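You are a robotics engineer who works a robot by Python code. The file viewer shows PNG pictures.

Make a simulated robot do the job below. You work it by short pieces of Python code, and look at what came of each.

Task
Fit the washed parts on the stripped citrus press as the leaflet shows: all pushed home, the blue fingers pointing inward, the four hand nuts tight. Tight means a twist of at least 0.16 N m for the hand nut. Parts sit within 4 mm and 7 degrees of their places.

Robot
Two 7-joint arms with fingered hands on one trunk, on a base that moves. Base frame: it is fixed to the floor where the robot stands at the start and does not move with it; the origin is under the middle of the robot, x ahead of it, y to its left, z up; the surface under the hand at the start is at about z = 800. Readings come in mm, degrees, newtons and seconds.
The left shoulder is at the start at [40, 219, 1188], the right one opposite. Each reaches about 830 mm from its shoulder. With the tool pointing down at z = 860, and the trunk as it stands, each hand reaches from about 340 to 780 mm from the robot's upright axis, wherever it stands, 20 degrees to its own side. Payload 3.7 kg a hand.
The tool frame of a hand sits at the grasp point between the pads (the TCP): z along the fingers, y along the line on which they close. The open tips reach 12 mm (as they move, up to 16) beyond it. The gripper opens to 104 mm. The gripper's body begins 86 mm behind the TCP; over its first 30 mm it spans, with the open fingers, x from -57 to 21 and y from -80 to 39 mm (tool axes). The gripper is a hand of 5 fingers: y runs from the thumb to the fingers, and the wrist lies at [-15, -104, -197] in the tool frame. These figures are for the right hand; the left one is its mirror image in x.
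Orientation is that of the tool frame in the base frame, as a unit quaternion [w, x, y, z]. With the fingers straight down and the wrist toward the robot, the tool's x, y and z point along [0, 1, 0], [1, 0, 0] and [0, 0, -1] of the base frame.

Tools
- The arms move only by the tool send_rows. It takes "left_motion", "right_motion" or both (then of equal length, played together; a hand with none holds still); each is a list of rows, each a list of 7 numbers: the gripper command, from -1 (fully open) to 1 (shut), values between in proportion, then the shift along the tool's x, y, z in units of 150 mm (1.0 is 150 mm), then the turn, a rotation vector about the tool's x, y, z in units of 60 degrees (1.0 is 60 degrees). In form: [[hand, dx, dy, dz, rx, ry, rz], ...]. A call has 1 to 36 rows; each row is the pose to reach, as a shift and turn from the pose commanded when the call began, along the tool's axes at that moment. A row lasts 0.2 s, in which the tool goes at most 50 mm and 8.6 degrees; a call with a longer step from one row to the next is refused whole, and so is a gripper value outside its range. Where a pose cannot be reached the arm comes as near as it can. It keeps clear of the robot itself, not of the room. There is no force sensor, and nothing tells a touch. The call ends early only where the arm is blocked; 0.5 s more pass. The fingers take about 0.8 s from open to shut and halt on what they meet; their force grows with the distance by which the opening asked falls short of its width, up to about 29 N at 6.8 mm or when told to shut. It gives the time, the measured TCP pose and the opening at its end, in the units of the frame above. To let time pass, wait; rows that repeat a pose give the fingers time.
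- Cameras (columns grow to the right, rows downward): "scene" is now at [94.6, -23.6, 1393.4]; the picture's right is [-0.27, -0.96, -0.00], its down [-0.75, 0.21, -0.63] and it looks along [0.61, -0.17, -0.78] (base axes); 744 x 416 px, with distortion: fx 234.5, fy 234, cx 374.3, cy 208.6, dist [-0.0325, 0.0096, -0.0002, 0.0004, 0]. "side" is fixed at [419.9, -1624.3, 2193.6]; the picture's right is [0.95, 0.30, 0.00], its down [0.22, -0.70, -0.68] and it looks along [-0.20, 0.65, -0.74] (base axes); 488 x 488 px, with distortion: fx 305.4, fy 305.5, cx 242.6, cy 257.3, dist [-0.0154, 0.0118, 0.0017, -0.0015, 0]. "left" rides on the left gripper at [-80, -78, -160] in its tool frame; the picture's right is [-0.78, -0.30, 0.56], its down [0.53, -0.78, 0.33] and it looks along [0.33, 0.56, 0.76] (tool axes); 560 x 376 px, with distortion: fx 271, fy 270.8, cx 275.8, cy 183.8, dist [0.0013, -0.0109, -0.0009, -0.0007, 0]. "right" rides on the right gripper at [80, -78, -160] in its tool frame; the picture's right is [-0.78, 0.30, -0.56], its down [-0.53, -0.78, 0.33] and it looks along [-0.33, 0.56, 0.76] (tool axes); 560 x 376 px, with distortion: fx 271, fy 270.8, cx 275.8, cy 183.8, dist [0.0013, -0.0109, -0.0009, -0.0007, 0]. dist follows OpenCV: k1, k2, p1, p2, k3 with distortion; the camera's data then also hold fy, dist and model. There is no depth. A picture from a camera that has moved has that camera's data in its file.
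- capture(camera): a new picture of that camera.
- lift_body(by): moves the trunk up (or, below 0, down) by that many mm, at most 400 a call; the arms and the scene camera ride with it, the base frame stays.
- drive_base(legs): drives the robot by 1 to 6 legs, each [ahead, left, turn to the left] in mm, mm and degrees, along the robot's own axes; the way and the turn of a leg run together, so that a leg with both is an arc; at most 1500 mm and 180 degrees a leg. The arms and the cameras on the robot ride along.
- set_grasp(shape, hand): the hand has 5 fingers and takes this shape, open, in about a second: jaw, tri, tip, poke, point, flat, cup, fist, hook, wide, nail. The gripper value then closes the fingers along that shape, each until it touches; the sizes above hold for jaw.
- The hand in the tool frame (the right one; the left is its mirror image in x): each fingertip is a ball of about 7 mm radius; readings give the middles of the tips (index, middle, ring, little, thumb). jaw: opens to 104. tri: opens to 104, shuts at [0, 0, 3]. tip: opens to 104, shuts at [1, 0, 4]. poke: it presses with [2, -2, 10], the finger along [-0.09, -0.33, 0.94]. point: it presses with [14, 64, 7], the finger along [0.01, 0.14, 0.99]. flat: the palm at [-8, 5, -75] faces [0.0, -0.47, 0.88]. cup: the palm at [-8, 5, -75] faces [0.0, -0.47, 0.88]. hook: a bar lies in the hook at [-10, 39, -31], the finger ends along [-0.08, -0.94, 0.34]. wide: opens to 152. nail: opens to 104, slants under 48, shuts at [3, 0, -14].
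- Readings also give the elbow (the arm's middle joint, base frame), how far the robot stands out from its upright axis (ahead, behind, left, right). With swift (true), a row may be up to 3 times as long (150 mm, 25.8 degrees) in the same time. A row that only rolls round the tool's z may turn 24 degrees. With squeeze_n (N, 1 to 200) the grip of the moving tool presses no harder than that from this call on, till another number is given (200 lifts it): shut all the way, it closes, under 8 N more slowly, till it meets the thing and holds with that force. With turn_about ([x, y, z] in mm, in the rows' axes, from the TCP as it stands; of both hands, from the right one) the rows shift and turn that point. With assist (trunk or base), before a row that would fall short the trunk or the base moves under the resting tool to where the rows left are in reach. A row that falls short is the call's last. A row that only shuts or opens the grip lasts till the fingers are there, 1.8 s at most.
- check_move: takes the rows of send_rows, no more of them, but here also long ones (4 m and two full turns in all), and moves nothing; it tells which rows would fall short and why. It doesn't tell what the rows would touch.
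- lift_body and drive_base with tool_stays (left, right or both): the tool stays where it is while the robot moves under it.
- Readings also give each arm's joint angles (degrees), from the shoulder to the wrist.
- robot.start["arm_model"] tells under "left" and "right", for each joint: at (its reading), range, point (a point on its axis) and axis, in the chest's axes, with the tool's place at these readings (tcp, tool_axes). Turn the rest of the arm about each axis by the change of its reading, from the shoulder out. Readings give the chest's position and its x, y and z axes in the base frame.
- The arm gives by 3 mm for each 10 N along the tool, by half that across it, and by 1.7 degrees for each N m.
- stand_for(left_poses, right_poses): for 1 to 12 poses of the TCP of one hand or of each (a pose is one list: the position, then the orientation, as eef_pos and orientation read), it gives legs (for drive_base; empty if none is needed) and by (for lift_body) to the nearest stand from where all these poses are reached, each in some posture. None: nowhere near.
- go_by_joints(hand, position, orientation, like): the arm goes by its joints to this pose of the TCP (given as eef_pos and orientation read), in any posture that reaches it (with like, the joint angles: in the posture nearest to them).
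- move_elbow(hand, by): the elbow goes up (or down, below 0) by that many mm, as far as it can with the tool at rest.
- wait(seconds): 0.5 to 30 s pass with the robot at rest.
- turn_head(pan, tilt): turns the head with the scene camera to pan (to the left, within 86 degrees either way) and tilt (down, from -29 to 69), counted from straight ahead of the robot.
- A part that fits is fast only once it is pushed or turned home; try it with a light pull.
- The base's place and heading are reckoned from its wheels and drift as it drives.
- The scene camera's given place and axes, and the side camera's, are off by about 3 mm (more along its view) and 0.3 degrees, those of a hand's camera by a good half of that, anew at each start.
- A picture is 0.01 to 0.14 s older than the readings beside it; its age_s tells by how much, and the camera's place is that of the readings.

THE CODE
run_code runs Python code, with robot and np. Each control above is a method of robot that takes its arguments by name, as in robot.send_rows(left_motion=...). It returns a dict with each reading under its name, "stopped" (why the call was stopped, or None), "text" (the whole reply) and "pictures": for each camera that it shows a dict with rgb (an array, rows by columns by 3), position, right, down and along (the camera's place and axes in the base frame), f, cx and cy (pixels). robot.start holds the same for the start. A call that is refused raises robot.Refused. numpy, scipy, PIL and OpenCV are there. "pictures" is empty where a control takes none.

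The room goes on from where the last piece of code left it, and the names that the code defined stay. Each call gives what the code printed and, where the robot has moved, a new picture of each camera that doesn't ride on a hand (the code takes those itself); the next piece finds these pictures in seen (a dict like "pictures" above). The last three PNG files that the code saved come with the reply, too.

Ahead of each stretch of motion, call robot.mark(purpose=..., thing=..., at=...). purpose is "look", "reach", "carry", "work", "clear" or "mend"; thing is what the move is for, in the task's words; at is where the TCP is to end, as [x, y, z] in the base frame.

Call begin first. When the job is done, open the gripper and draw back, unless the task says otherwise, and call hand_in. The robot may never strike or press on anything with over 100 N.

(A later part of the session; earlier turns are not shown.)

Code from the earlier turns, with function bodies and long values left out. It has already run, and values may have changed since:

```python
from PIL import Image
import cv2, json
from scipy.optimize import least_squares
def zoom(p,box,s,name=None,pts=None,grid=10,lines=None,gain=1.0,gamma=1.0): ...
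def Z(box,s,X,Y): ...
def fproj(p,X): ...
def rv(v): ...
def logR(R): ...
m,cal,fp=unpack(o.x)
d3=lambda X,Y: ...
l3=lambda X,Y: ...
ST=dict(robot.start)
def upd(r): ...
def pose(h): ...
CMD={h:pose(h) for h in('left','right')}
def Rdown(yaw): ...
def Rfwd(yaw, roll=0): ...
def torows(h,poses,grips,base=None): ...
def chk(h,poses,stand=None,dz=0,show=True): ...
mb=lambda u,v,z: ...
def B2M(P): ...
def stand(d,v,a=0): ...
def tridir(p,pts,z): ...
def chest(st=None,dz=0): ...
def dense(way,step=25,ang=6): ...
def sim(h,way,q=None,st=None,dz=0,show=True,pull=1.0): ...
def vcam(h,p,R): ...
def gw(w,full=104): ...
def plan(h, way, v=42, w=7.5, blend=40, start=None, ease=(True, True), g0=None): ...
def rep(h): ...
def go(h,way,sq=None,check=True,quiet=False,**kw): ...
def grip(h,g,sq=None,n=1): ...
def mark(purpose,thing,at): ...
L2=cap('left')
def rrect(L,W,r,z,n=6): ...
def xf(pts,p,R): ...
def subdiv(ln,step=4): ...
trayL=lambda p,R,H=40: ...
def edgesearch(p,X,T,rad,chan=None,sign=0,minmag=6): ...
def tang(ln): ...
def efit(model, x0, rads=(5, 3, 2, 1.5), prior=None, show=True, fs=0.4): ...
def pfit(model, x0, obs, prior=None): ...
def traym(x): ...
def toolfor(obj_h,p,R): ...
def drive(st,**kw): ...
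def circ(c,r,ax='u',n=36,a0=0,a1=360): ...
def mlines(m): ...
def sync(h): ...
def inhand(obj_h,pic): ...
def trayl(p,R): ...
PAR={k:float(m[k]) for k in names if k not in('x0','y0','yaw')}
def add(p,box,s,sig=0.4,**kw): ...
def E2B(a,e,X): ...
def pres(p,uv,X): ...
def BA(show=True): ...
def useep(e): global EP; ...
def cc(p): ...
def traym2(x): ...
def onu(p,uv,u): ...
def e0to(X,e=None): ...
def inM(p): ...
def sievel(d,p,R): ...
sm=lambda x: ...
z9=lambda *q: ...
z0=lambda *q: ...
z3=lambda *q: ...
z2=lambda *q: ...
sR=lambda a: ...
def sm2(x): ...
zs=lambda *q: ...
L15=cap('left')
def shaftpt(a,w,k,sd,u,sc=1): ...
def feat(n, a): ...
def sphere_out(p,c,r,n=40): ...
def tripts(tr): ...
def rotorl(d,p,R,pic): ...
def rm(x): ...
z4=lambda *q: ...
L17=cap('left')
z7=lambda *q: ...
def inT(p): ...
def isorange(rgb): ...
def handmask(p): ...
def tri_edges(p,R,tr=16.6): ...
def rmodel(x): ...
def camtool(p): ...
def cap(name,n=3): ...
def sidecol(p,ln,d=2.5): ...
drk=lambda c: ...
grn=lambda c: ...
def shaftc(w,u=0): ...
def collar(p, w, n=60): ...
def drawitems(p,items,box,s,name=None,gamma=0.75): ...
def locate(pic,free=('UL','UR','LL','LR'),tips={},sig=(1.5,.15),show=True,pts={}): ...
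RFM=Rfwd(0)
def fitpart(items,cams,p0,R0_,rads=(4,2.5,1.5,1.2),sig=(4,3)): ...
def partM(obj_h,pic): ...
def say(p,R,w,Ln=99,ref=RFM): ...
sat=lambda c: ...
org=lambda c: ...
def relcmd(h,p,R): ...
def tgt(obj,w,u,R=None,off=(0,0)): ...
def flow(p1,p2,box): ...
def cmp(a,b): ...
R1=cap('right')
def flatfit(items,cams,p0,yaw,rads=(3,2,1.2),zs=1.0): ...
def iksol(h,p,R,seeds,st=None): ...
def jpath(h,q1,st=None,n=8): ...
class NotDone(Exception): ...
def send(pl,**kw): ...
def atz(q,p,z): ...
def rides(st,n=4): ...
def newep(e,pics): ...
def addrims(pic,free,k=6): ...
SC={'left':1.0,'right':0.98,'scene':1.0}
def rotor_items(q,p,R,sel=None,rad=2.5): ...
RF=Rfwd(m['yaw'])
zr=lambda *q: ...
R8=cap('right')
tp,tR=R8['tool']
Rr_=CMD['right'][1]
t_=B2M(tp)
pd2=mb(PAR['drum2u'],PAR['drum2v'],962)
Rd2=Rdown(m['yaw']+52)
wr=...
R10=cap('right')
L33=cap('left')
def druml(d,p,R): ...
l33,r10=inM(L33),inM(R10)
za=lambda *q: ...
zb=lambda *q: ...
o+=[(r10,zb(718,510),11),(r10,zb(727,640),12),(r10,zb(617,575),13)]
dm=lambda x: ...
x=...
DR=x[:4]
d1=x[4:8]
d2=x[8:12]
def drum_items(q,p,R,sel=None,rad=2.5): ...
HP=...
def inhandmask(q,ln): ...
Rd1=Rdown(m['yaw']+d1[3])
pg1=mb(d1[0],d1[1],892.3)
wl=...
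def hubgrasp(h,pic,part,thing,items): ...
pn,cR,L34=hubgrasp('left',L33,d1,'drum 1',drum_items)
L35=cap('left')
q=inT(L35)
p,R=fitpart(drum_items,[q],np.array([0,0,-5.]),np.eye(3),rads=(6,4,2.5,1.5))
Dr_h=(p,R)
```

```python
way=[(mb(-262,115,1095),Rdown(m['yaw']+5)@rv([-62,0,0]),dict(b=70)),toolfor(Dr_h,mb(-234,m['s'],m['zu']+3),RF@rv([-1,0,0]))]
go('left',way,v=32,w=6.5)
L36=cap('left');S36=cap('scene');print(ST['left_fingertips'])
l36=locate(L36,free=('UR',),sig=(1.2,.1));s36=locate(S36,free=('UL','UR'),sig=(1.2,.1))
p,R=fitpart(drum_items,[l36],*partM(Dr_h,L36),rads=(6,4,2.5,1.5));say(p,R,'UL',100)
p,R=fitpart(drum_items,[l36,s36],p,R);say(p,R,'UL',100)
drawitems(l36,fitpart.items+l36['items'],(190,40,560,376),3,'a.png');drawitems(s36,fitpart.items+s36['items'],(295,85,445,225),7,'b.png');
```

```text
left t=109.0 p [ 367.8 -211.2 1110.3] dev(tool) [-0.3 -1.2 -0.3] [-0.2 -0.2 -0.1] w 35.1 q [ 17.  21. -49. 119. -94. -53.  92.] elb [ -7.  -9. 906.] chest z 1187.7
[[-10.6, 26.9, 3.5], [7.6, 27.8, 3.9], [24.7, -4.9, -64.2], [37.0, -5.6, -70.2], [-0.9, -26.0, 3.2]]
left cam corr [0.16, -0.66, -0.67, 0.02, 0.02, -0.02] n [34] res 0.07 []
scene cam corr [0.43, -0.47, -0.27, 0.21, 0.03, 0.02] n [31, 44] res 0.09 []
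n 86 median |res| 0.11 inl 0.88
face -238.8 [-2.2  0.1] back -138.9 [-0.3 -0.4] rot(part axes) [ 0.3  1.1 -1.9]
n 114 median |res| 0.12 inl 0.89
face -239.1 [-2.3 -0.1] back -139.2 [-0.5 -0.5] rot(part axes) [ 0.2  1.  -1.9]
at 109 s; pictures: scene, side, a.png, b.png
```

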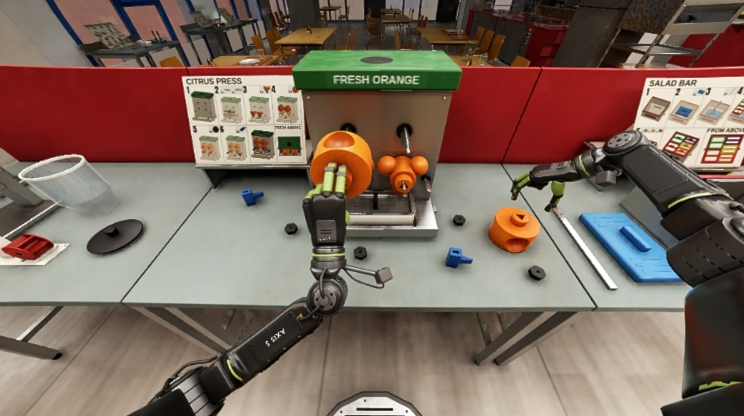

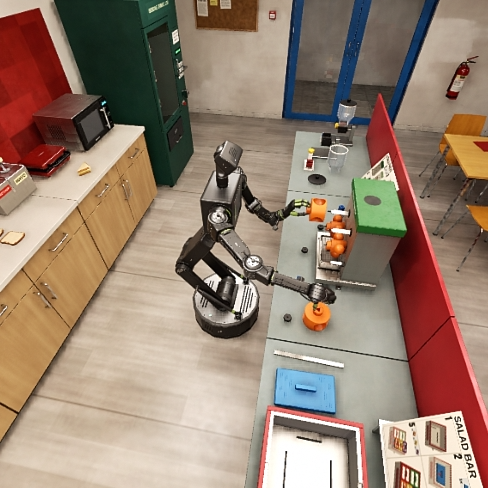

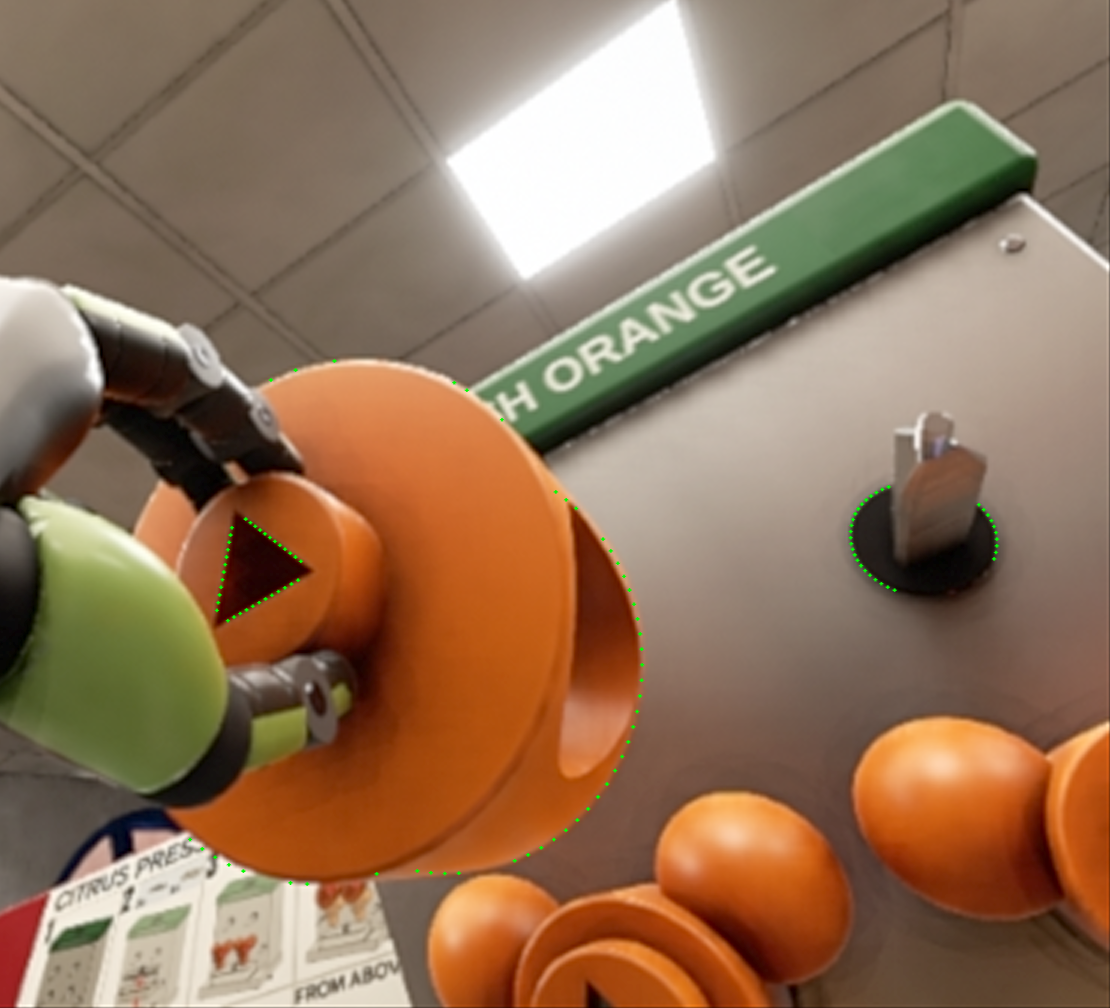

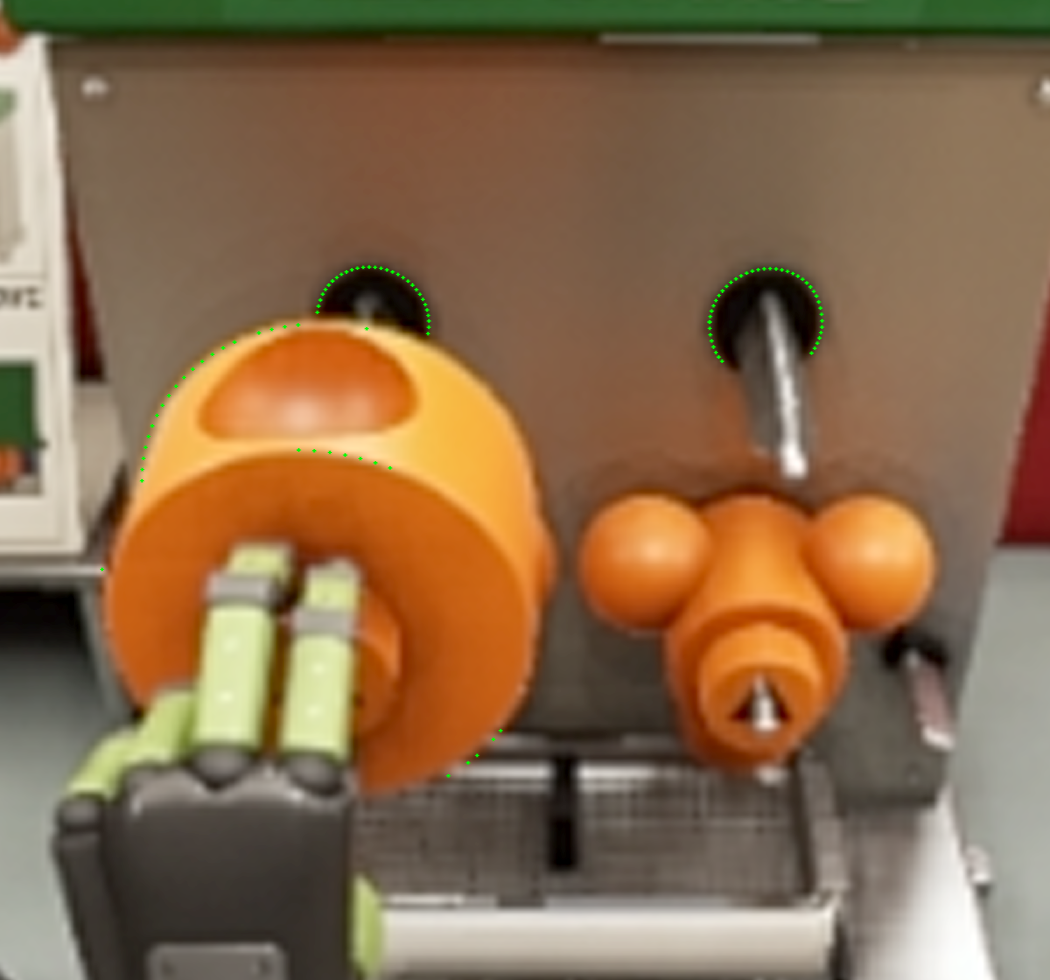

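```python
print(B2M(L36['tool'][0]),B2M(pose('left')[0]),B2M(CMD['left'][0]))
pp,RR=fitpart(drum_items,[inT(L36)],*Dr_h);print(pp,np.degrees(logR(RR)))
zc=lambda *q:Z((190,40),3,*q)
l36=locate(L36,free=('UR',),tips={'UR':zc(935,425)},pts={'topR':zc(1012,243)},sig=(1.2,.1))
p,R=fitpart(drum_items,[l36,s36],p,R);say(p,R,'UL',100)
ls=druml(DR,p,R)
zoom(l36,(220,140,420,345),5,'a.png',grid=0,lines=ls[:4],gamma=.7);zoom(s36,(300,115,385,210),10,'b.png',grid=0,lines=ls[:4]);
```

```text
[-233.1   76.  1109.5] [-229.7   76.5 1110.3] [-229.4   76.8 1111.5]
n 77 median |res| 0.10 inl 0.92
[ 0.6  1.8 -5.1] [2.4 1.3 0.2]
left cam corr [0.16, -0.85, -1.18, 0.03, -0.01, 0.02] n [34] res 0.08 [ 1.1 -0.3  1.6  3.6]
n 116 median |res| 0.13 inl 0.91
face -239.3 [-2.3  0. ] back -139.3 [-0.7 -0.4] rot(part axes) [ 0.3  0.9 -1.9]
at 109 s; pictures: a.png, b.png
```

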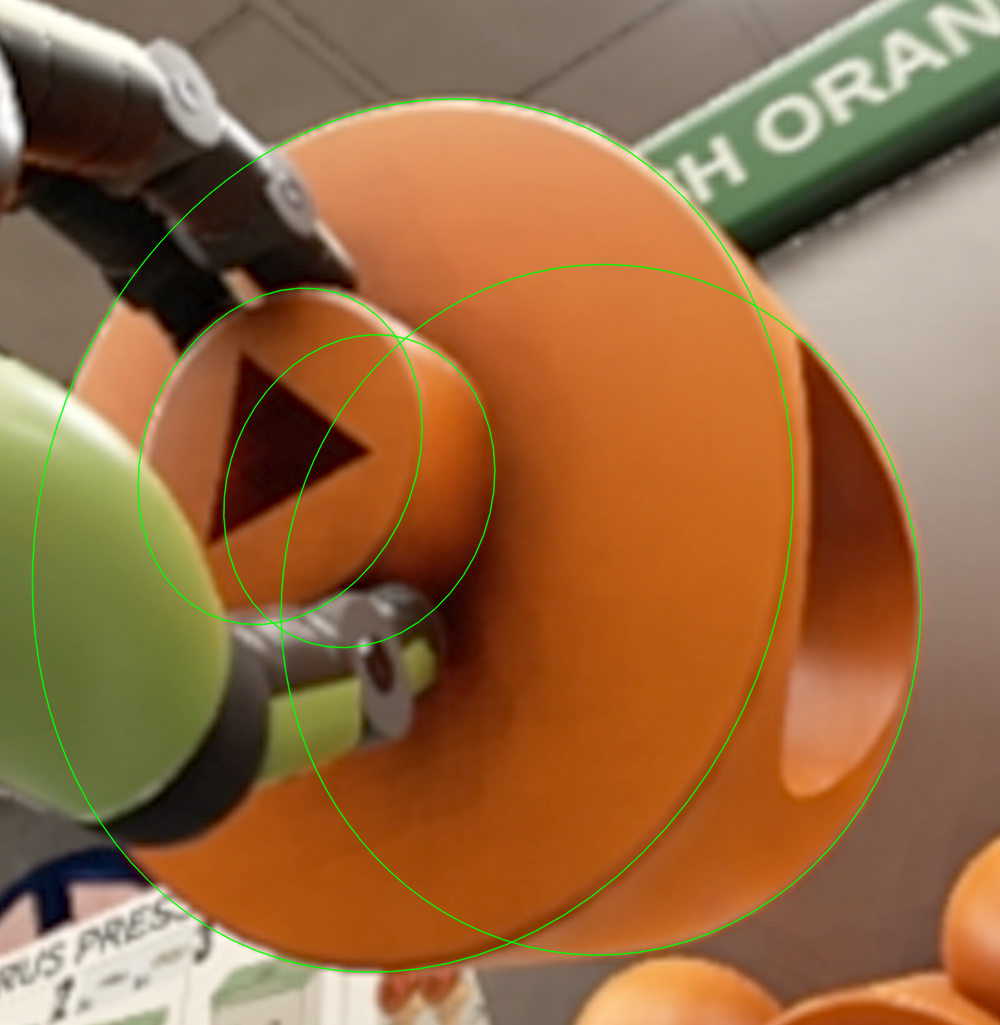

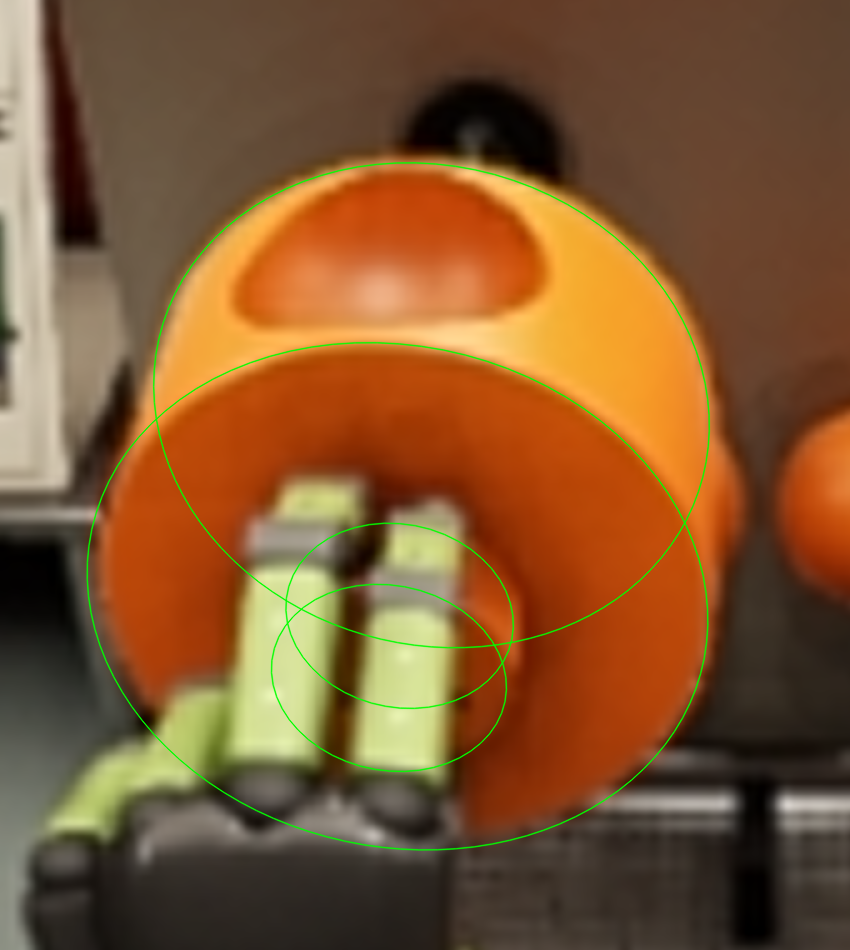

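```python
Dr_c=relcmd('left',p+[0,-0.5,0],R)
go('left',[tgt(Dr_c,'UL',-227)+(dict(b=2,v=7),),tgt(Dr_c,'UL',-178)+(dict(v=9),)],w=2)
L37=cap('left');S37=cap('scene');print(ST['left_fingertips'])
l37=locate(L37,free=('UR',),sig=(1.2,.1));s37=locate(S37,free=('UR',),sig=(1.2,.1))
p,R=fitpart(drum_items,[l37,s37],shaftc('UL',-178),RFM);say(p,R,'UL',100)
drawitems(l37,fitpart.items+l37['items'],(190,40,560,376),3,'a.png');
```

```text
left t=111.2 p [ 426.9 -202.1 1111.7] dev(tool) [-0.7  0.2 -1.8] [0.1 0.2 0.1] w 34.5 q [ 25.  20. -46. 109. -92. -49.  98.] elb [ 28. -10. 922.] chest z 1187.6
[[-10.6, 26.9, 3.5], [7.6, 27.8, 3.9], [24.7, -4.9, -64.2], [37.0, -5.6, -70.2], [0.9, -27.0, 2.7]]
left cam corr [0.02, -0.77, -0.34, 0.02, 0.01, -0.02] n [35] res 0.06 []
scene cam corr [0.46, -0.45, -0.37, 0.2, 0.04, 0.01] n [44] res 0.10 []
n 108 median |res| 0.12 inl 0.90
face -178.0 [2.1 0.2] back -78.0 [ 0.9 -0.1] rot(part axes) [ 0.1 -0.7  1.8]
at 111 s; pictures: scene, side, a.png
```

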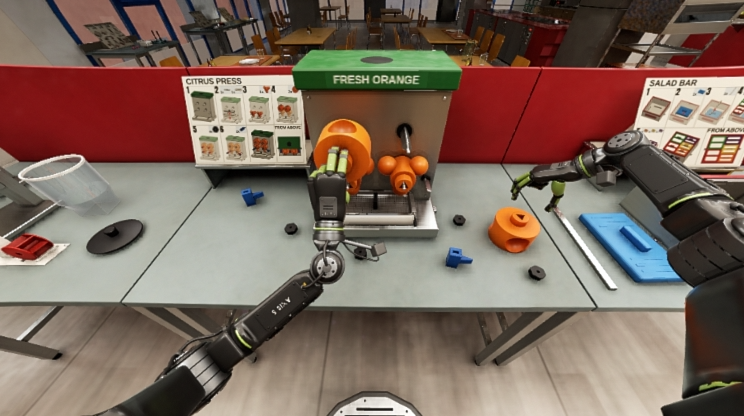

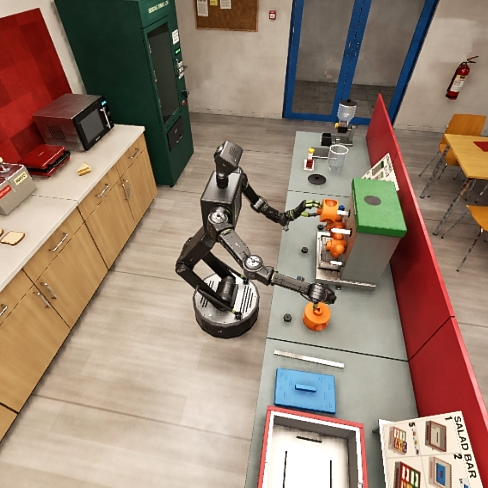

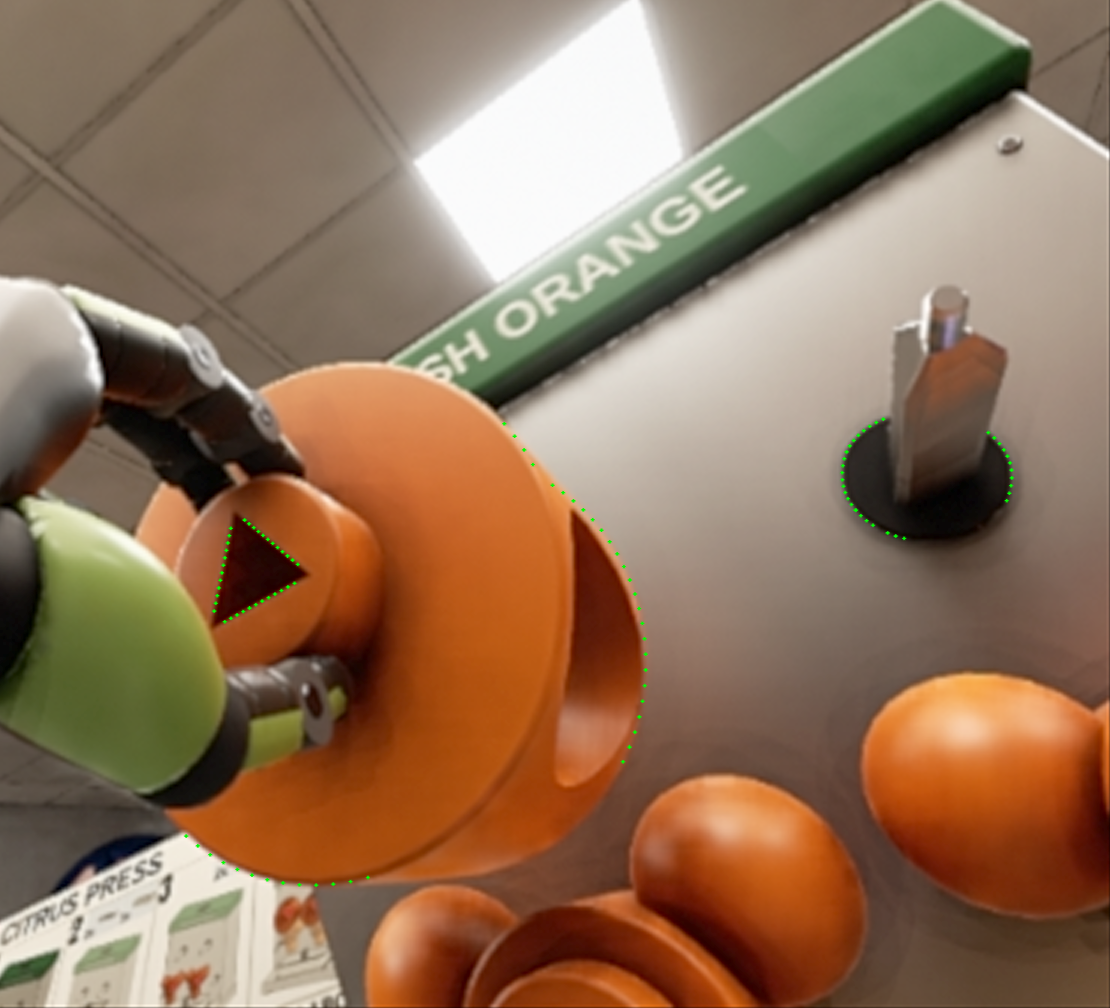

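```python
mark('work','drum 1',tgt(Dr_c,'UL',-103)[0])
go('left',[tgt(Dr_c,'UL',-113,off=(-1,0))+(dict(b=0,v=14),),tgt(Dr_c,'UL',-98,off=(-1,0))+(dict(v=5),)],w=2)
L38=cap('left');S38=cap('scene');print(ST['left_fingertips'],B2M(L38['tool'][0]))
l38=locate(L38,free=('UR',),sig=(1.2,.1));s38=locate(S38,free=('UR',),sig=(1.2,.1))
p,R=fitpart(drum_items,[l38,s38],shaftc('UL',-103),RFM);say(p,R,'UL',100)
drawitems(l38,l38['items'],(190,40,560,376),3,'a.png');zoom(S38,(300,90,450,230),7,'b.png',grid=0);
```

```text
left t=113.7 p [ 499.  -194.8 1113.3] dev(tool) [-0.9  2.1 -9.3] [-0.4 -0.   0.1] w 34.5 q [ 34.  16. -46.  92. -95. -47. 109.] elb [ 77. -25. 943.] chest z 1188.3
[[-10.3, 26.0, 4.1], [9.2, 25.6, 3.0], [24.7, -4.9, -64.2], [37.0, -5.6, -70.2], [0.2, -27.0, 3.3]] [ -99.4   78.6 1112. ]
left cam corr [0.84, 0.43, -1.02, -0.01, 0.03, 0.01] n [34] res 0.05 []
scene cam corr [0.35, -0.45, -0.34, 0.21, 0.03, 0.0] n [44] res 0.08 []
n 83 median |res| 0.28 inl 0.81
face -104.3 [2.1 0.6] back -4.3 [ 1.3 -0.7] rot(part axes) [ 0.8 -0.5  0.3]
at 114 s; pictures: scene, side, a.png, b.png
```

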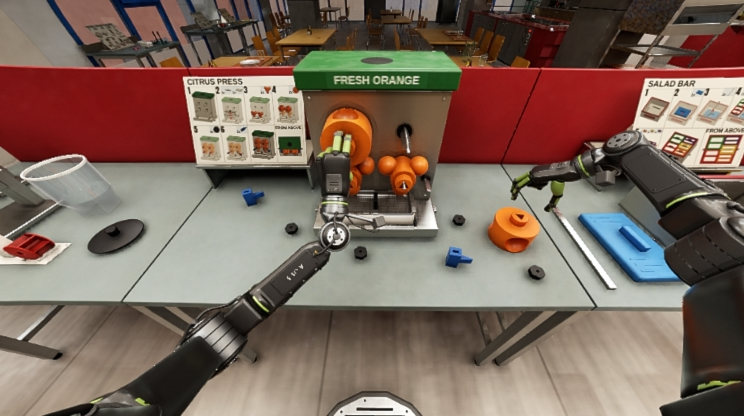

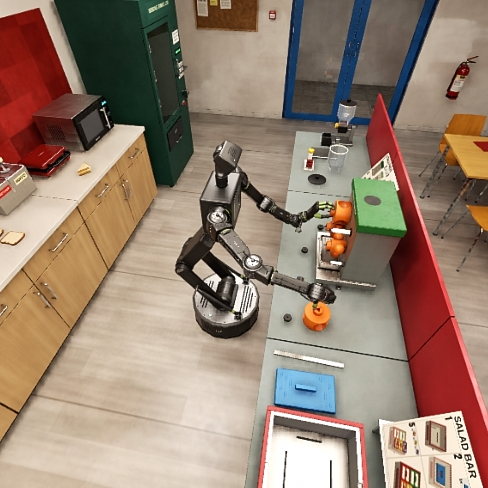

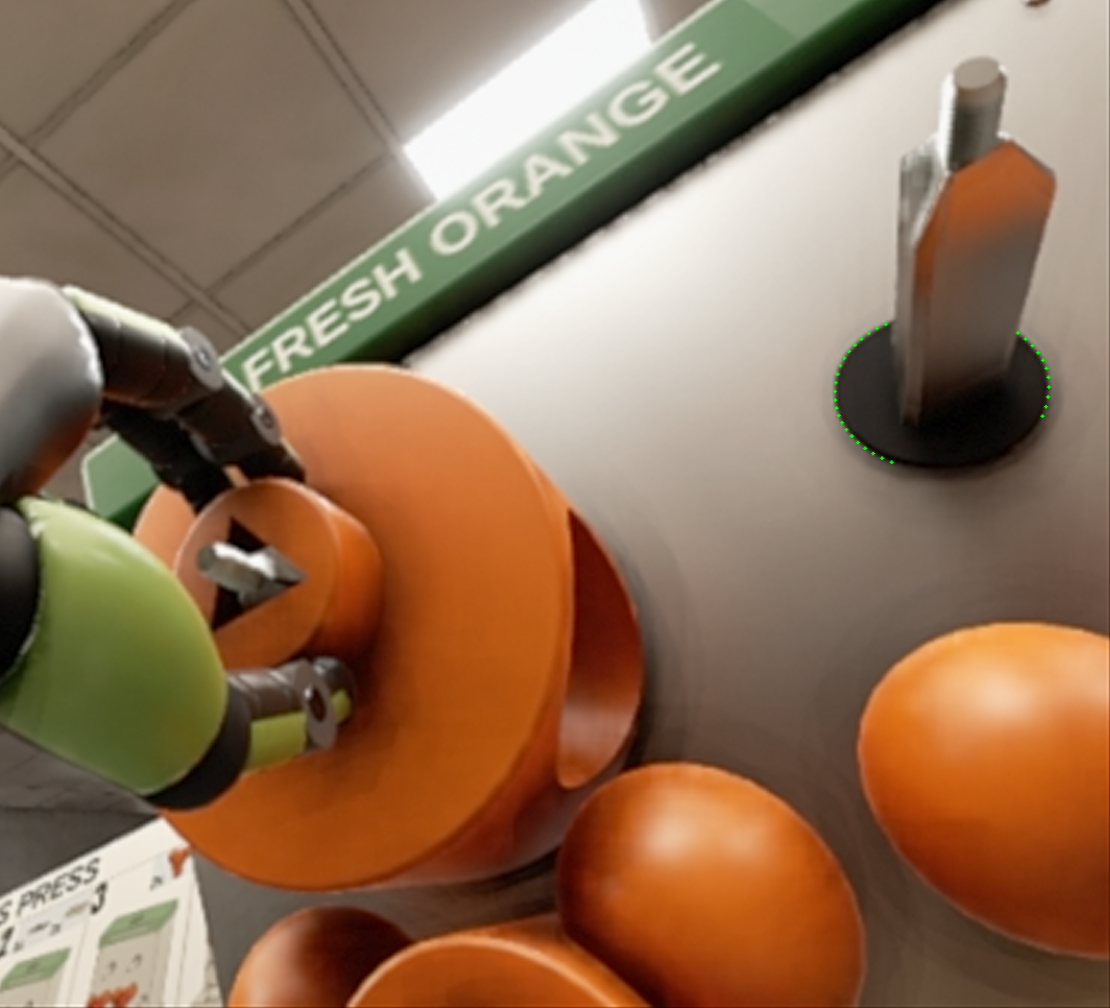

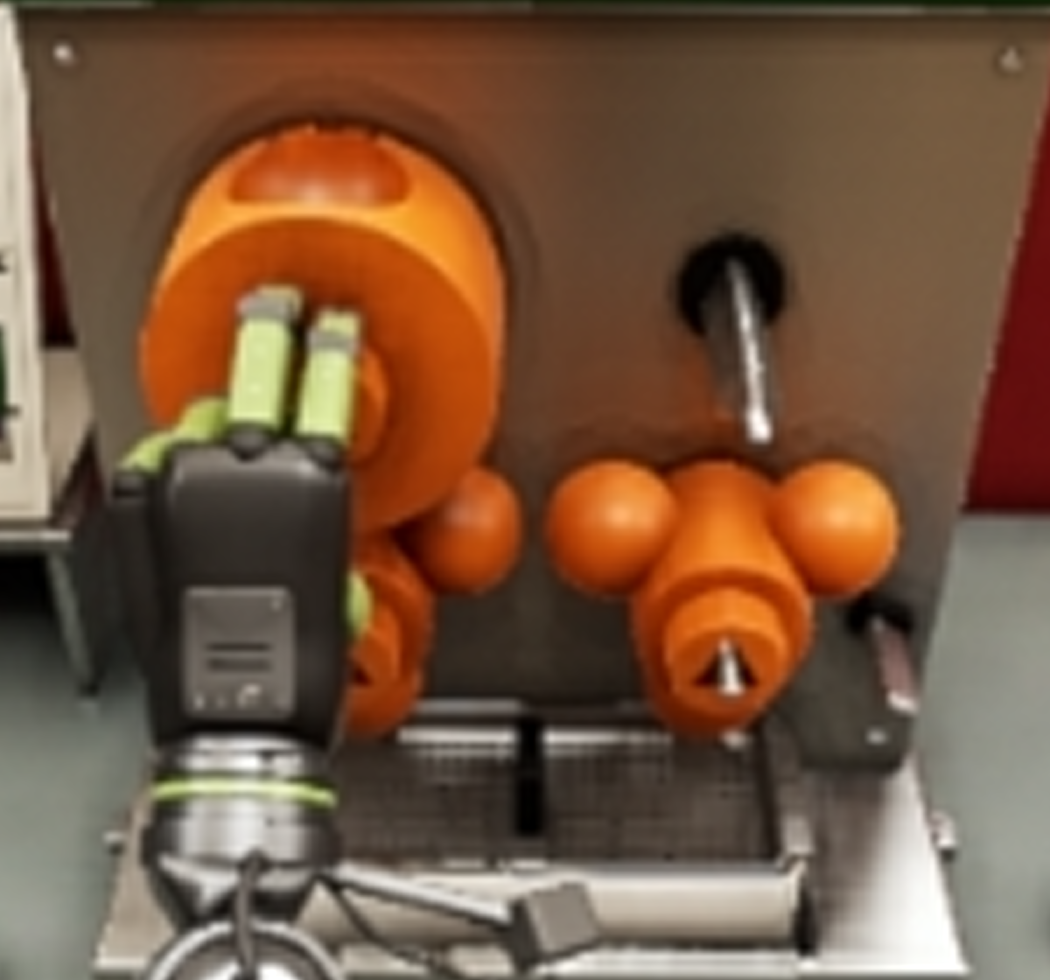

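```python
ims=[zoom(L17,(290,272,340,322),10,gamma=.5),zoom(L33,(322,118,372,168),10,gamma=.5),zoom(L15,(475,25,525,75),10,gamma=.5)]
ims2=[zoom(L2,(175,10,225,60),10,gamma=.5),zoom(R10,(198,112,248,162),10,gamma=.5),zoom(R1,(132,203,182,253),10,gamma=.5)]
Image.fromarray(np.vstack([np.hstack(ims),np.hstack(ims2)])).save('a.png')
```

```text
at 114 s; pictures: a.png
```

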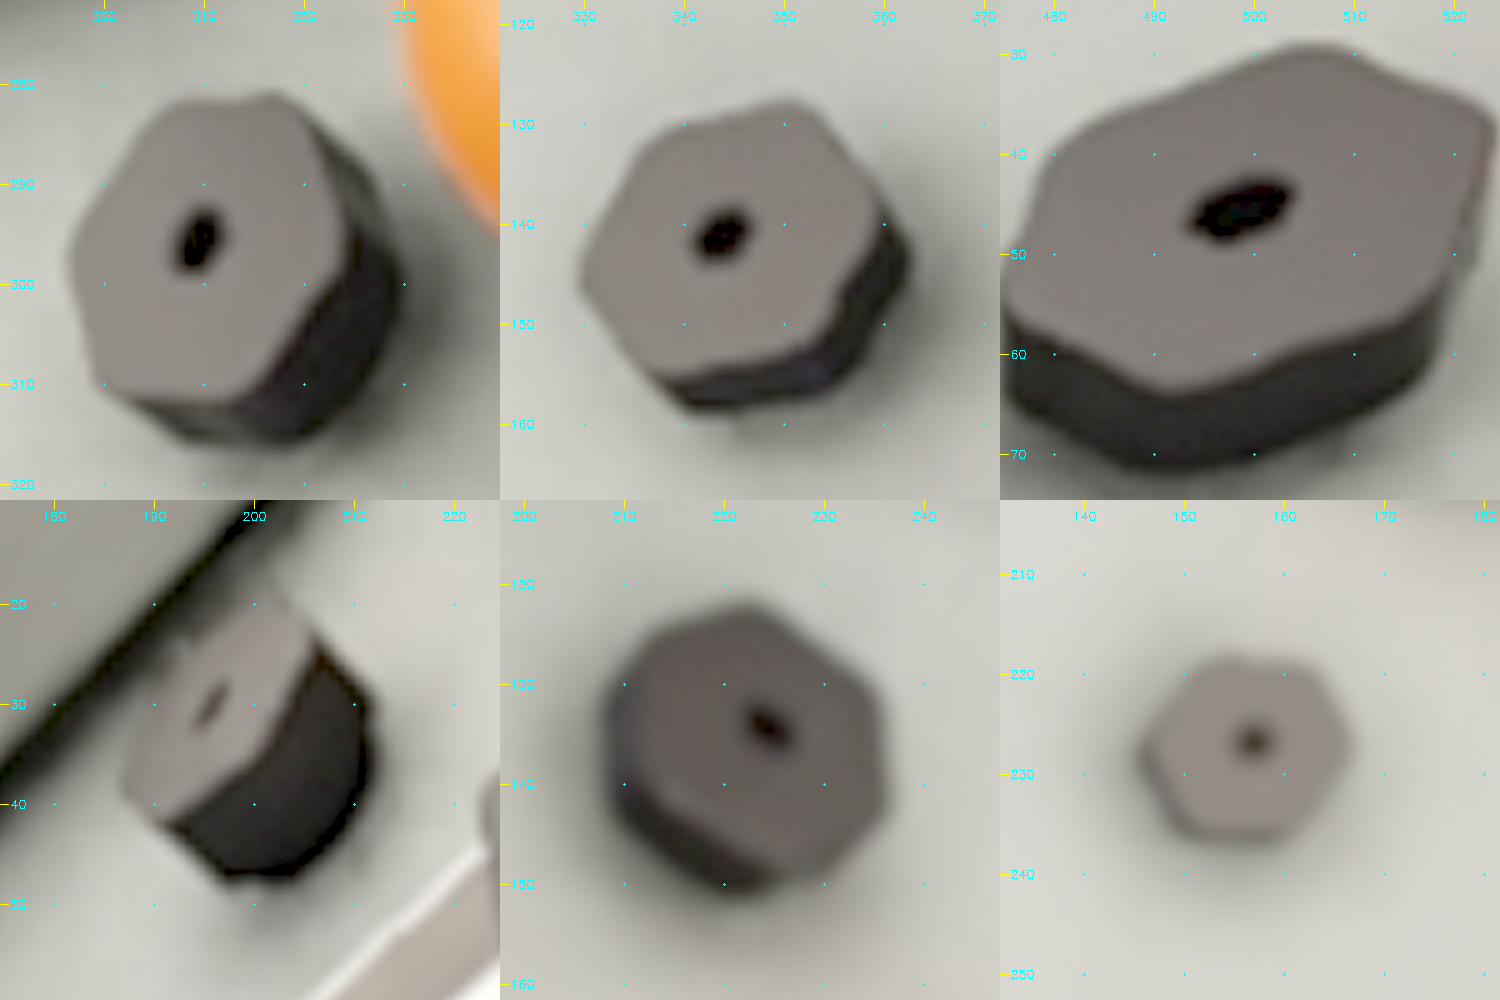

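```python
def nutl(d,p,R,n=72):
    # frame: origin in the middle of the outer face, z into the nut, y through the middle of a flat
    r0,a,T=d;t=np.linspace(0,2*np.pi,n+1);r=r0+a*np.cos(6*t)
    o=np.stack([r*np.cos(t),r*np.sin(t),0*t],1)
    return [xf(o,p,R),xf(o+[0,0,T],p,R),xf([[0,0,0]],p,R)]
cams=[inM(L17),inM(L33),inM(L15),inM(L2),inM(R10),inM(R1)];boxes=[(290,272),(322,118),(475,25),(175,10),(198,112),(132,203)];which=[1,0,2,0,2,3]
top=[[(68,270),(105,185),(170,103),(225,101),(272,92),(312,125),(350,225),(310,290),(245,398),(170,402),(103,393),(82,340)],
[(580,275),(615,205),(665,128),(730,115),(788,98),(835,135),(884,215),(848,275),(815,345),(735,362),(662,378),(620,335)],
[(1060,148),(1180,95),(1305,43),(1400,78),(1497,120),(1472,215),(1430,305),(1290,348),(1170,392),(1085,355),(1022,230)],
[(122,790),(170,820),(260,765),(315,640)],
[(748,597),(810,635),(873,678),(882,740),(887,800),(815,872),(660,625)],
[(1235,655),(1308,660),(1354,745),(1325,805),(1290,840),(1180,680)]]
bot=[[(403,285),(365,360),(310,440),(200,447)],[(912,260),(872,325),(830,390),(700,412)],[(1170,472),(1300,438),(1420,385),(1020,420)],[(378,730),(350,830),(290,878)],[(605,740),(615,800),(740,895)],[]]
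hole=[(200,241),(722,236),(1241,208),(213,704),(769,728),(1253,742)]
o=[]
for i in range(6):
    zz=lambda X,Y:Z(boxes[i],10,X-500*(i%3),Y-500*(i//3))
    o+=[(cams[i],zz(*q),3*which[i]) for q in top[i]]+[(cams[i],zz(*q),3*which[i]+1) for q in bot[i]]+[(cams[i],zz(*hole[i]),3*which[i]+2)]
# each view gets its own small shift
def nres(x):
    r=[]
    for i in range(6):
        k=which[i];n='nut'+'ABCD'[k];ls=nutl(x[:3],np.r_[np.array([PAR[n+'u'],PAR[n+'v']])+x[7+2*i:9+2*i],PAR['nz']],Rdown(x[3+k]))
        for c_,uv,j in o:
            if c_ is cams[i]: r+=list(pres(c_,uv,ls[j-3*k]))
    return np.array(r)
best=np.r_[20,1.2,20,0,0,0,0,np.zeros(12)]
for k in range(4):
    sc_=[]
    for a in range(-30,30,4): t=best.copy();t[3+k]=a;sc_.append((np.abs(nres(t)).sum(),a))
    best[3+k]=min(sc_)[1]
o_=least_squares(nres,best,loss='soft_l1',f_scale=.5);print(o_.x,np.abs(o_.fun).mean())
NUT=o_.x[:3];nyaw=dict(zip('ABCD',o_.x[3:7]))
```

```text
[ 19.7   1.3  13.1  15.7 -15.7  -3.6 -31.   -0.8  -0.7   0.2   1.4  -0.2  -0.1  -0.1   4.5  -1.6  -1.8  -0.6   0.5] 0.3509066117111385
at 114 s; pictures: none, as the robot has not moved
```

```python
tp,tR=L38['tool'];Rl=CMD['left'][1];t_=B2M(tp)
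RnA=Rdown(m['yaw']+nyaw['A']);pnA=mb(PAR['nutAu'],PAR['nutAv'],885)
wl=[(mb(t_[0]-65,t_[1],t_[2]),Rl,dict(b=25,v=30)),(mb(-180,215,1020),Rdown(m['yaw']+8)@rv([-45,0,0]),dict(b=80,g=gw(62))),(pnA,RnA)]
q=sim('left',[w[:2] for w in wl]+[(pnA-[0,0,68],RnA)])
def roll(h,w,u,psi): return (mb(*shaftc(w,u)),Rfwd(m['yaw'],psi))
for w in('UL','LL'):
    print(w);sim('left',[(pnA+[0,0,40],RnA),(mb(-190,150,m['zl']+50),Rdown(m['yaw'])@rv([-60,0,0]))]+[roll('left',w,-135,a) for a in(0,-30,-60,0,60,120,180,210,240,270)],q)
assert 'every row' in chk('left',[w[:2] for w in wl]+[(pnA-[0,0,68],RnA)])
mark('clear','drum 1',wl[0][0])
send({'left':([(mb(t_[0]+3,t_[1],t_[2]),Rl),(tp,Rl),(tp,Rl)],[gw(45),gw(60),gw(72)])},quiet=True)
mark('reach','hand nut',pnA-[0,0,68])
go('left',wl)
L39=cap('left');zoom(L39,(200,100,500,376),3,'a.png',grid=20)
```

```text
[ 432. -202. 1112.] [ 26.  19. -47. 106. -93. -49. 100.] elb [ 33. -12. 921.] err 0.0 maxstep 5
   [ 401.  -68. 1020.] [ 22.  34. -31. 127. -18. -69.  53.] elb [ -3.  64. 948.] err 0.0 maxstep 9
   [467.   8. 885.] [ 44.  28. -29.  81.  20. -80.  36.] elb [ 92.  45. 996.] err 0.0 maxstep 9
   [467.   8. 817.] [ 39.  27. -31.  75.  18. -70.  37.] elb [ 79.  36. 977.] err 0.0 maxstep 3
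UL
   [467.   8. 925.] [ 48.  29. -29.  84.  23. -85.  36.] elb [ 102.   51. 1012.] err 0.0 maxstep 3
   [ 399. -134. 1049.] [ 20.  31. -37. 127. -37. -56.  61.] elb [-10.  45. 932.] err 0.0 maxstep 8
   [ 462. -199. 1111.] [ 26.  14. -41. 102. -93. -43.  98.] elb [ 42. -36. 917.] err 0.0 maxstep 11
   [ 462. -199. 1111.] [ 26.   3. -40.  97. -93. -57. 115.] elb [ 50. -97. 910.] err 0.0 maxstep 4
   [ 462. -199. 1111.] [ 27.  -7. -37.  95. -87. -69. 129.] elb [  59. -154.  916.] err 0.0 maxstep 3
   [ 462. -199. 1111.] [ 30.  18. -47. 102. -88. -48.  98.] elb [ 54. -16. 931.] err 0.0 maxstep 4
   [ 462. -199. 1111.] [ 50.  42. -62. 112. -48. -28.  38.] elb [  70.  101. 1034.] err 0.0 maxstep 7
   [ 462. -199. 1111.] [ 106.   42. -112.  116.   16.  -36.  -24.] elb [ 114.  108. 1248.] err 0.0 maxstep 6
   [ 462. -199. 1111.] [ 124.   18. -126.  109.   55.  -60.  -74.] elb [ 148.   -6. 1352.] err 0.0 maxstep 5
   [ 462. -199. 1111.] [ 123.    7. -127.  103.   60.  -77.  -93.] elb [ 167.  -61. 1350.] err 0.0 maxstep 4
   [ 462. -199. 1111.] [ 120.   -2. -132.   98.   59.  -92. -110.] elb [ 181. -113. 1336.] err 0.0 maxstep 3
   [ 462. -199. 1111.] [ 117.  -10. -140.   95.   53. -104. -127.] elb [ 189. -150. 1315.] err 0.0 maxstep 3
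LL
   [467.   8. 925.] [ 48.  29. -29.  84.  23. -85.  36.] elb [ 102.   51. 1012.] err 0.0 maxstep 3
   [ 399. -134. 1049.] [ 20.  31. -37. 127. -37. -56.  61.] elb [-10.  45. 932.] err 0.0 maxstep 8
   [ 462. -199.  999.] [  23.   14.  -47.   85. -111.  -54.  122.] elb [ 24. -39. 907.] err 0.0 maxstep 15
   [ 462. -199.  999.] [  23.    5.  -46.   81. -103.  -66.  137.] elb [ 32. -89. 901.] err 0.0 maxstep 3
   [ 462. -199.  999.] [ 22.  -3. -42.  81. -93. -74. 150.] elb [  37. -136.  903.] err 0.0 maxstep 3
   [ 462. -199.  999.] [  27.   18.  -55.   85. -104.  -59.  120.] elb [ 39. -20. 921.] err 0.0 maxstep 3
   [ 462. -199.  999.] [ 32.  35. -55. 100. -90. -23.  67.] elb [ 31.  66. 965.] err 0.0 maxstep 9
   [ 462. -199.  999.] [  82.   42. -105.  111.   -5.  -37.  -21.] elb [ 120.  106. 1150.] err 0.0 maxstep 13
   [ 462. -199.  999.] [ 103.   20. -122.  107.   35.  -67.  -69.] elb [ 186.    6. 1247.] err 0.0 maxstep 5
   [ 462. -199.  999.] [ 102.    8. -125.  100.   42.  -84.  -89.] elb [ 205.  -53. 1246.] err 0.0 maxstep 3
   [ 462. -199.  999.] [ 100.   -2. -132.   92.   44.  -98. -107.] elb [ 214. -107. 1231.] err 0.0 maxstep 4
   [ 462. -199.  999.] [  96.   -9. -141.   85.   40. -109. -126.] elb [ 216. -143. 1205.] err 0.0 maxstep 3
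every row is in reach
left t=118.9 p [466.8   9.6 885.3] dev(tool) [ 1.3 -0.1 -0.3] [-0.1  0.1  0. ] w 61.8 q [ 44.  29. -30.  83.  21. -80.  37.] elb [ 89.  51. 994.] chest z 1188.0
at 119 s; pictures: scene, side, a.png
```

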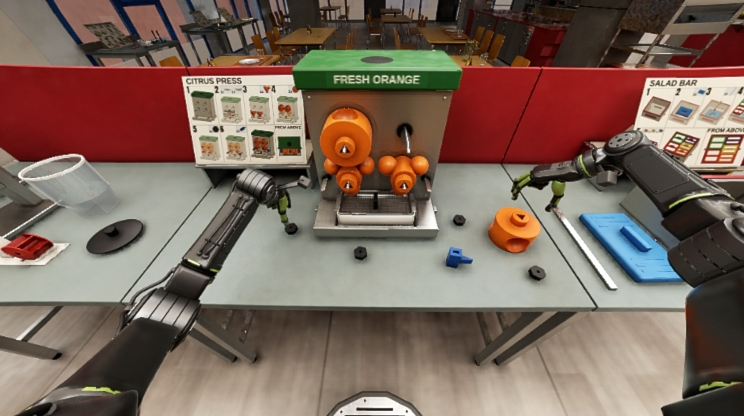

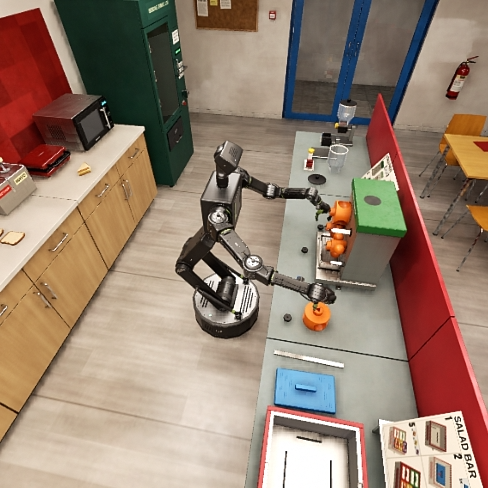

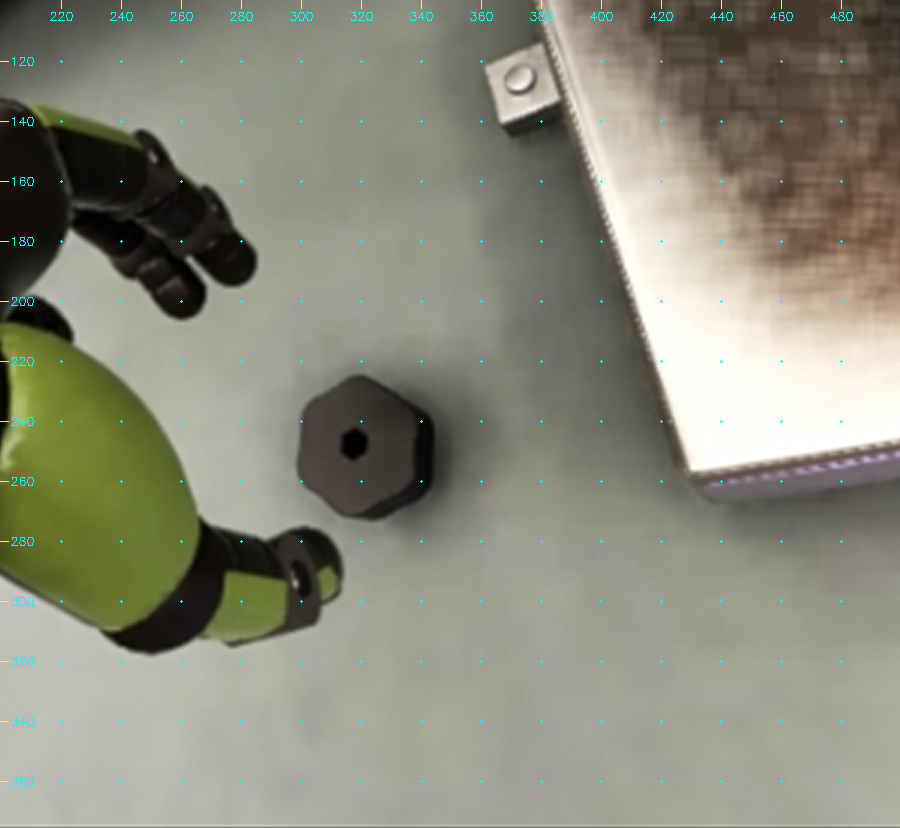

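```python
R11=cap('right');r11=inM(R11)
p_,a_=flatfit(drum_items,[r11],d2[:3],d2[3],zs=0.7);d2=np.r_[atz(r11,p_,898.7),a_];print(d2)
Rd2=Rdown(m['yaw']+d2[3]);pg2=mb(d2[0],d2[1],892.5)
wr=[(pg2,Rd2),(pg2+[0,0,45],Rd2),(mb(-170,-390,1010),Rdown(m['yaw']+38)@rv([-15,0,0])),(mb(-255,-180,1100),Rdown(m['yaw']+8)@rv([-55,0,0])),(mb(-230,-78,1111),RF),(mb(-95,-78,1111),RF)]
sim('right',wr);assert 'every row' in chk('right',wr)
pn,cR,R12=hubgrasp('right',R11,d2,'drum 2',drum_items)
mark('carry','drum 2',mb(-100,-78,1111))
go('right',[(pn+[0,0,45],cR,dict(v=20,b=20)),wr[2]],v=32,w=6.5);print(ST['right_fingertips'])
R13=cap('right');q=inT(R13)
p,R=fitpart(drum_items,[q],np.array([0,0,-5.]),np.eye(3),rads=(6,4,2.5,1.5));print(p,np.degrees(logR(R)));Dr_h=(p,R)
drawitems(q,fitpart.items,(90,110,360,376),3,'a.png');
```

```text
n 120 median |res| 0.14 inl 0.95
part at [-124.6 -439.4  896.9] yaw 50.2
[-125.5 -439.6  898.7   50.2]
   [ 530. -712.  892.] [ 74.  47. -77.  33. 119. -69. -74.] elb [ 202. -747. 1132.] err 0.0 maxstep 3
   [ 530. -712.  937.] [ 79.  50. -76.  38. 116. -72. -69.] elb [ 197. -758. 1151.] err 0.0 maxstep 3
   [ 481. -668. 1010.] [ 74.  74. -71.  82. 117. -49. -42.] elb [  95. -839. 1165.] err 0.0 maxstep 15
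   [ 372. -469. 1100.] [ 77.  70. -96. 141. -25. -64. 101.] elb [ 115. -828. 1159.] err 25.1 maxstep 30
   [ 385. -365. 1111.] [  69.   33. -107.  121.  -66. -102.   99.] elb [ 228. -682. 1086.] err 16.8 maxstep 15
   [ 519. -349. 1111.] [ 69.  28. -96.  94. -61. -83. 114.] elb [ 238. -656. 1084.] err 0.0 maxstep 5
right hand would fall short: row 4, 5 (row 4: joint 4 at its end (1 is at the shoulder); short by 21.0 mm and 4.0 degrees; another posture of the arm reaches the last pose; with assist the robot looks for a place from which the rows are in reach)
Traceback (most recent call last):
  File "code76", line 6, in <module>
    sim('right',wr);assert 'every row' in chk('right',wr)
                           ^^^^^^^^^^^^^^^^^^^^^^^^^^^^^^
AssertionError
at 119 s; pictures: scene, side
```

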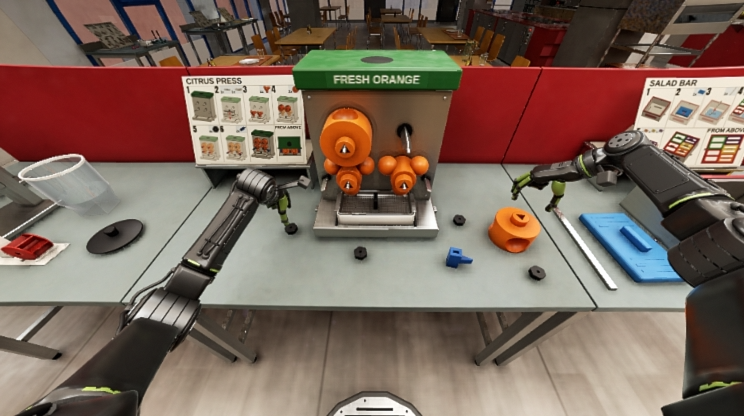

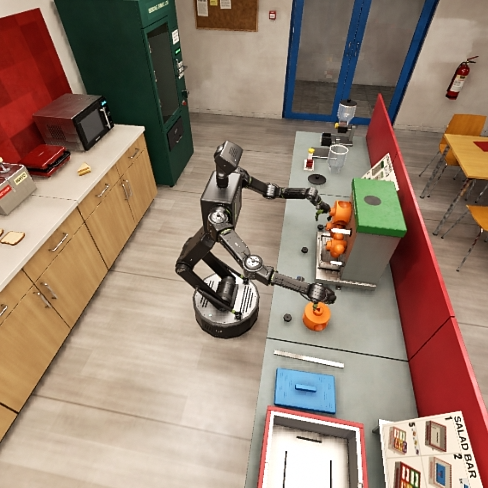

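```python
for v3,v4 in [((mb(-170,-390,1000),Rdown(m['yaw']+30)@rv([-15,0,0])),(mb(-225,-200,1040),Rdown(m['yaw']+3)@rv([-72,0,0]))),
              ((mb(-165,-370,1000),Rdown(m['yaw']+25)@rv([-15,0,0])),(mb(-235,-150,1040),Rdown(m['yaw']+0)@rv([-65,0,0])))]:
    wr=[(pg2,Rd2),(pg2+[0,0,45],Rd2),v3,v4,(mb(-230,-78,1111),RF),(mb(-95,-78,1111),RF)]
    sim('right',wr);chk('right',wr)
```

```text
[ 530. -712.  892.] [ 74.  47. -77.  33. 119. -69. -74.] elb [ 202. -747. 1132.] err 0.0 maxstep 3
   [ 530. -712.  937.] [ 79.  50. -76.  38. 116. -72. -69.] elb [ 197. -758. 1151.] err 0.0 maxstep 3
   [ 481. -668. 1000.] [ 74.  76. -74.  88. 108. -41. -28.] elb [  84. -845. 1167.] err 0.0 maxstep 14
   [ 404. -485. 1040.] [ 23.  57. -56. 129. -64. -61. 103.] elb [  66. -802. 1023.] err 0.0 maxstep 42
   [ 385. -365. 1111.] [ 29.  30. -62. 121. -83. -66.  89.] elb [ 117. -680.  946.] err 0.0 maxstep 5
   [ 519. -349. 1111.] [ 42.  23. -58.  94. -82. -57. 105.] elb [ 175. -637.  974.] err 0.0 maxstep 5
every row is in reach
   [ 530. -712.  892.] [ 74.  47. -77.  33. 119. -69. -74.] elb [ 202. -747. 1132.] err 0.0 maxstep 3
   [ 530. -712.  937.] [ 79.  50. -76.  38. 116. -72. -69.] elb [ 197. -758. 1151.] err 0.0 maxstep 3
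   [ 483. -647. 1000.] [ 77.  75. -78.  94.  96. -37. -12.] elb [  87. -843. 1170.] err 0.0 maxstep 16
   [ 389. -437. 1040.] [ 39.  50. -73. 134. -51. -77.  89.] elb [ 123. -767. 1022.] err 0.0 maxstep 26
   [ 385. -365. 1111.] [ 41.  34. -75. 121. -78. -77.  91.] elb [ 156. -693.  984.] err 0.0 maxstep 6
   [ 519. -349. 1111.] [ 50.  26. -70.  94. -75. -66. 107.] elb [ 197. -651. 1006.] err 0.0 maxstep 5
every row is in reach
at 119 s; pictures: scene, side
```

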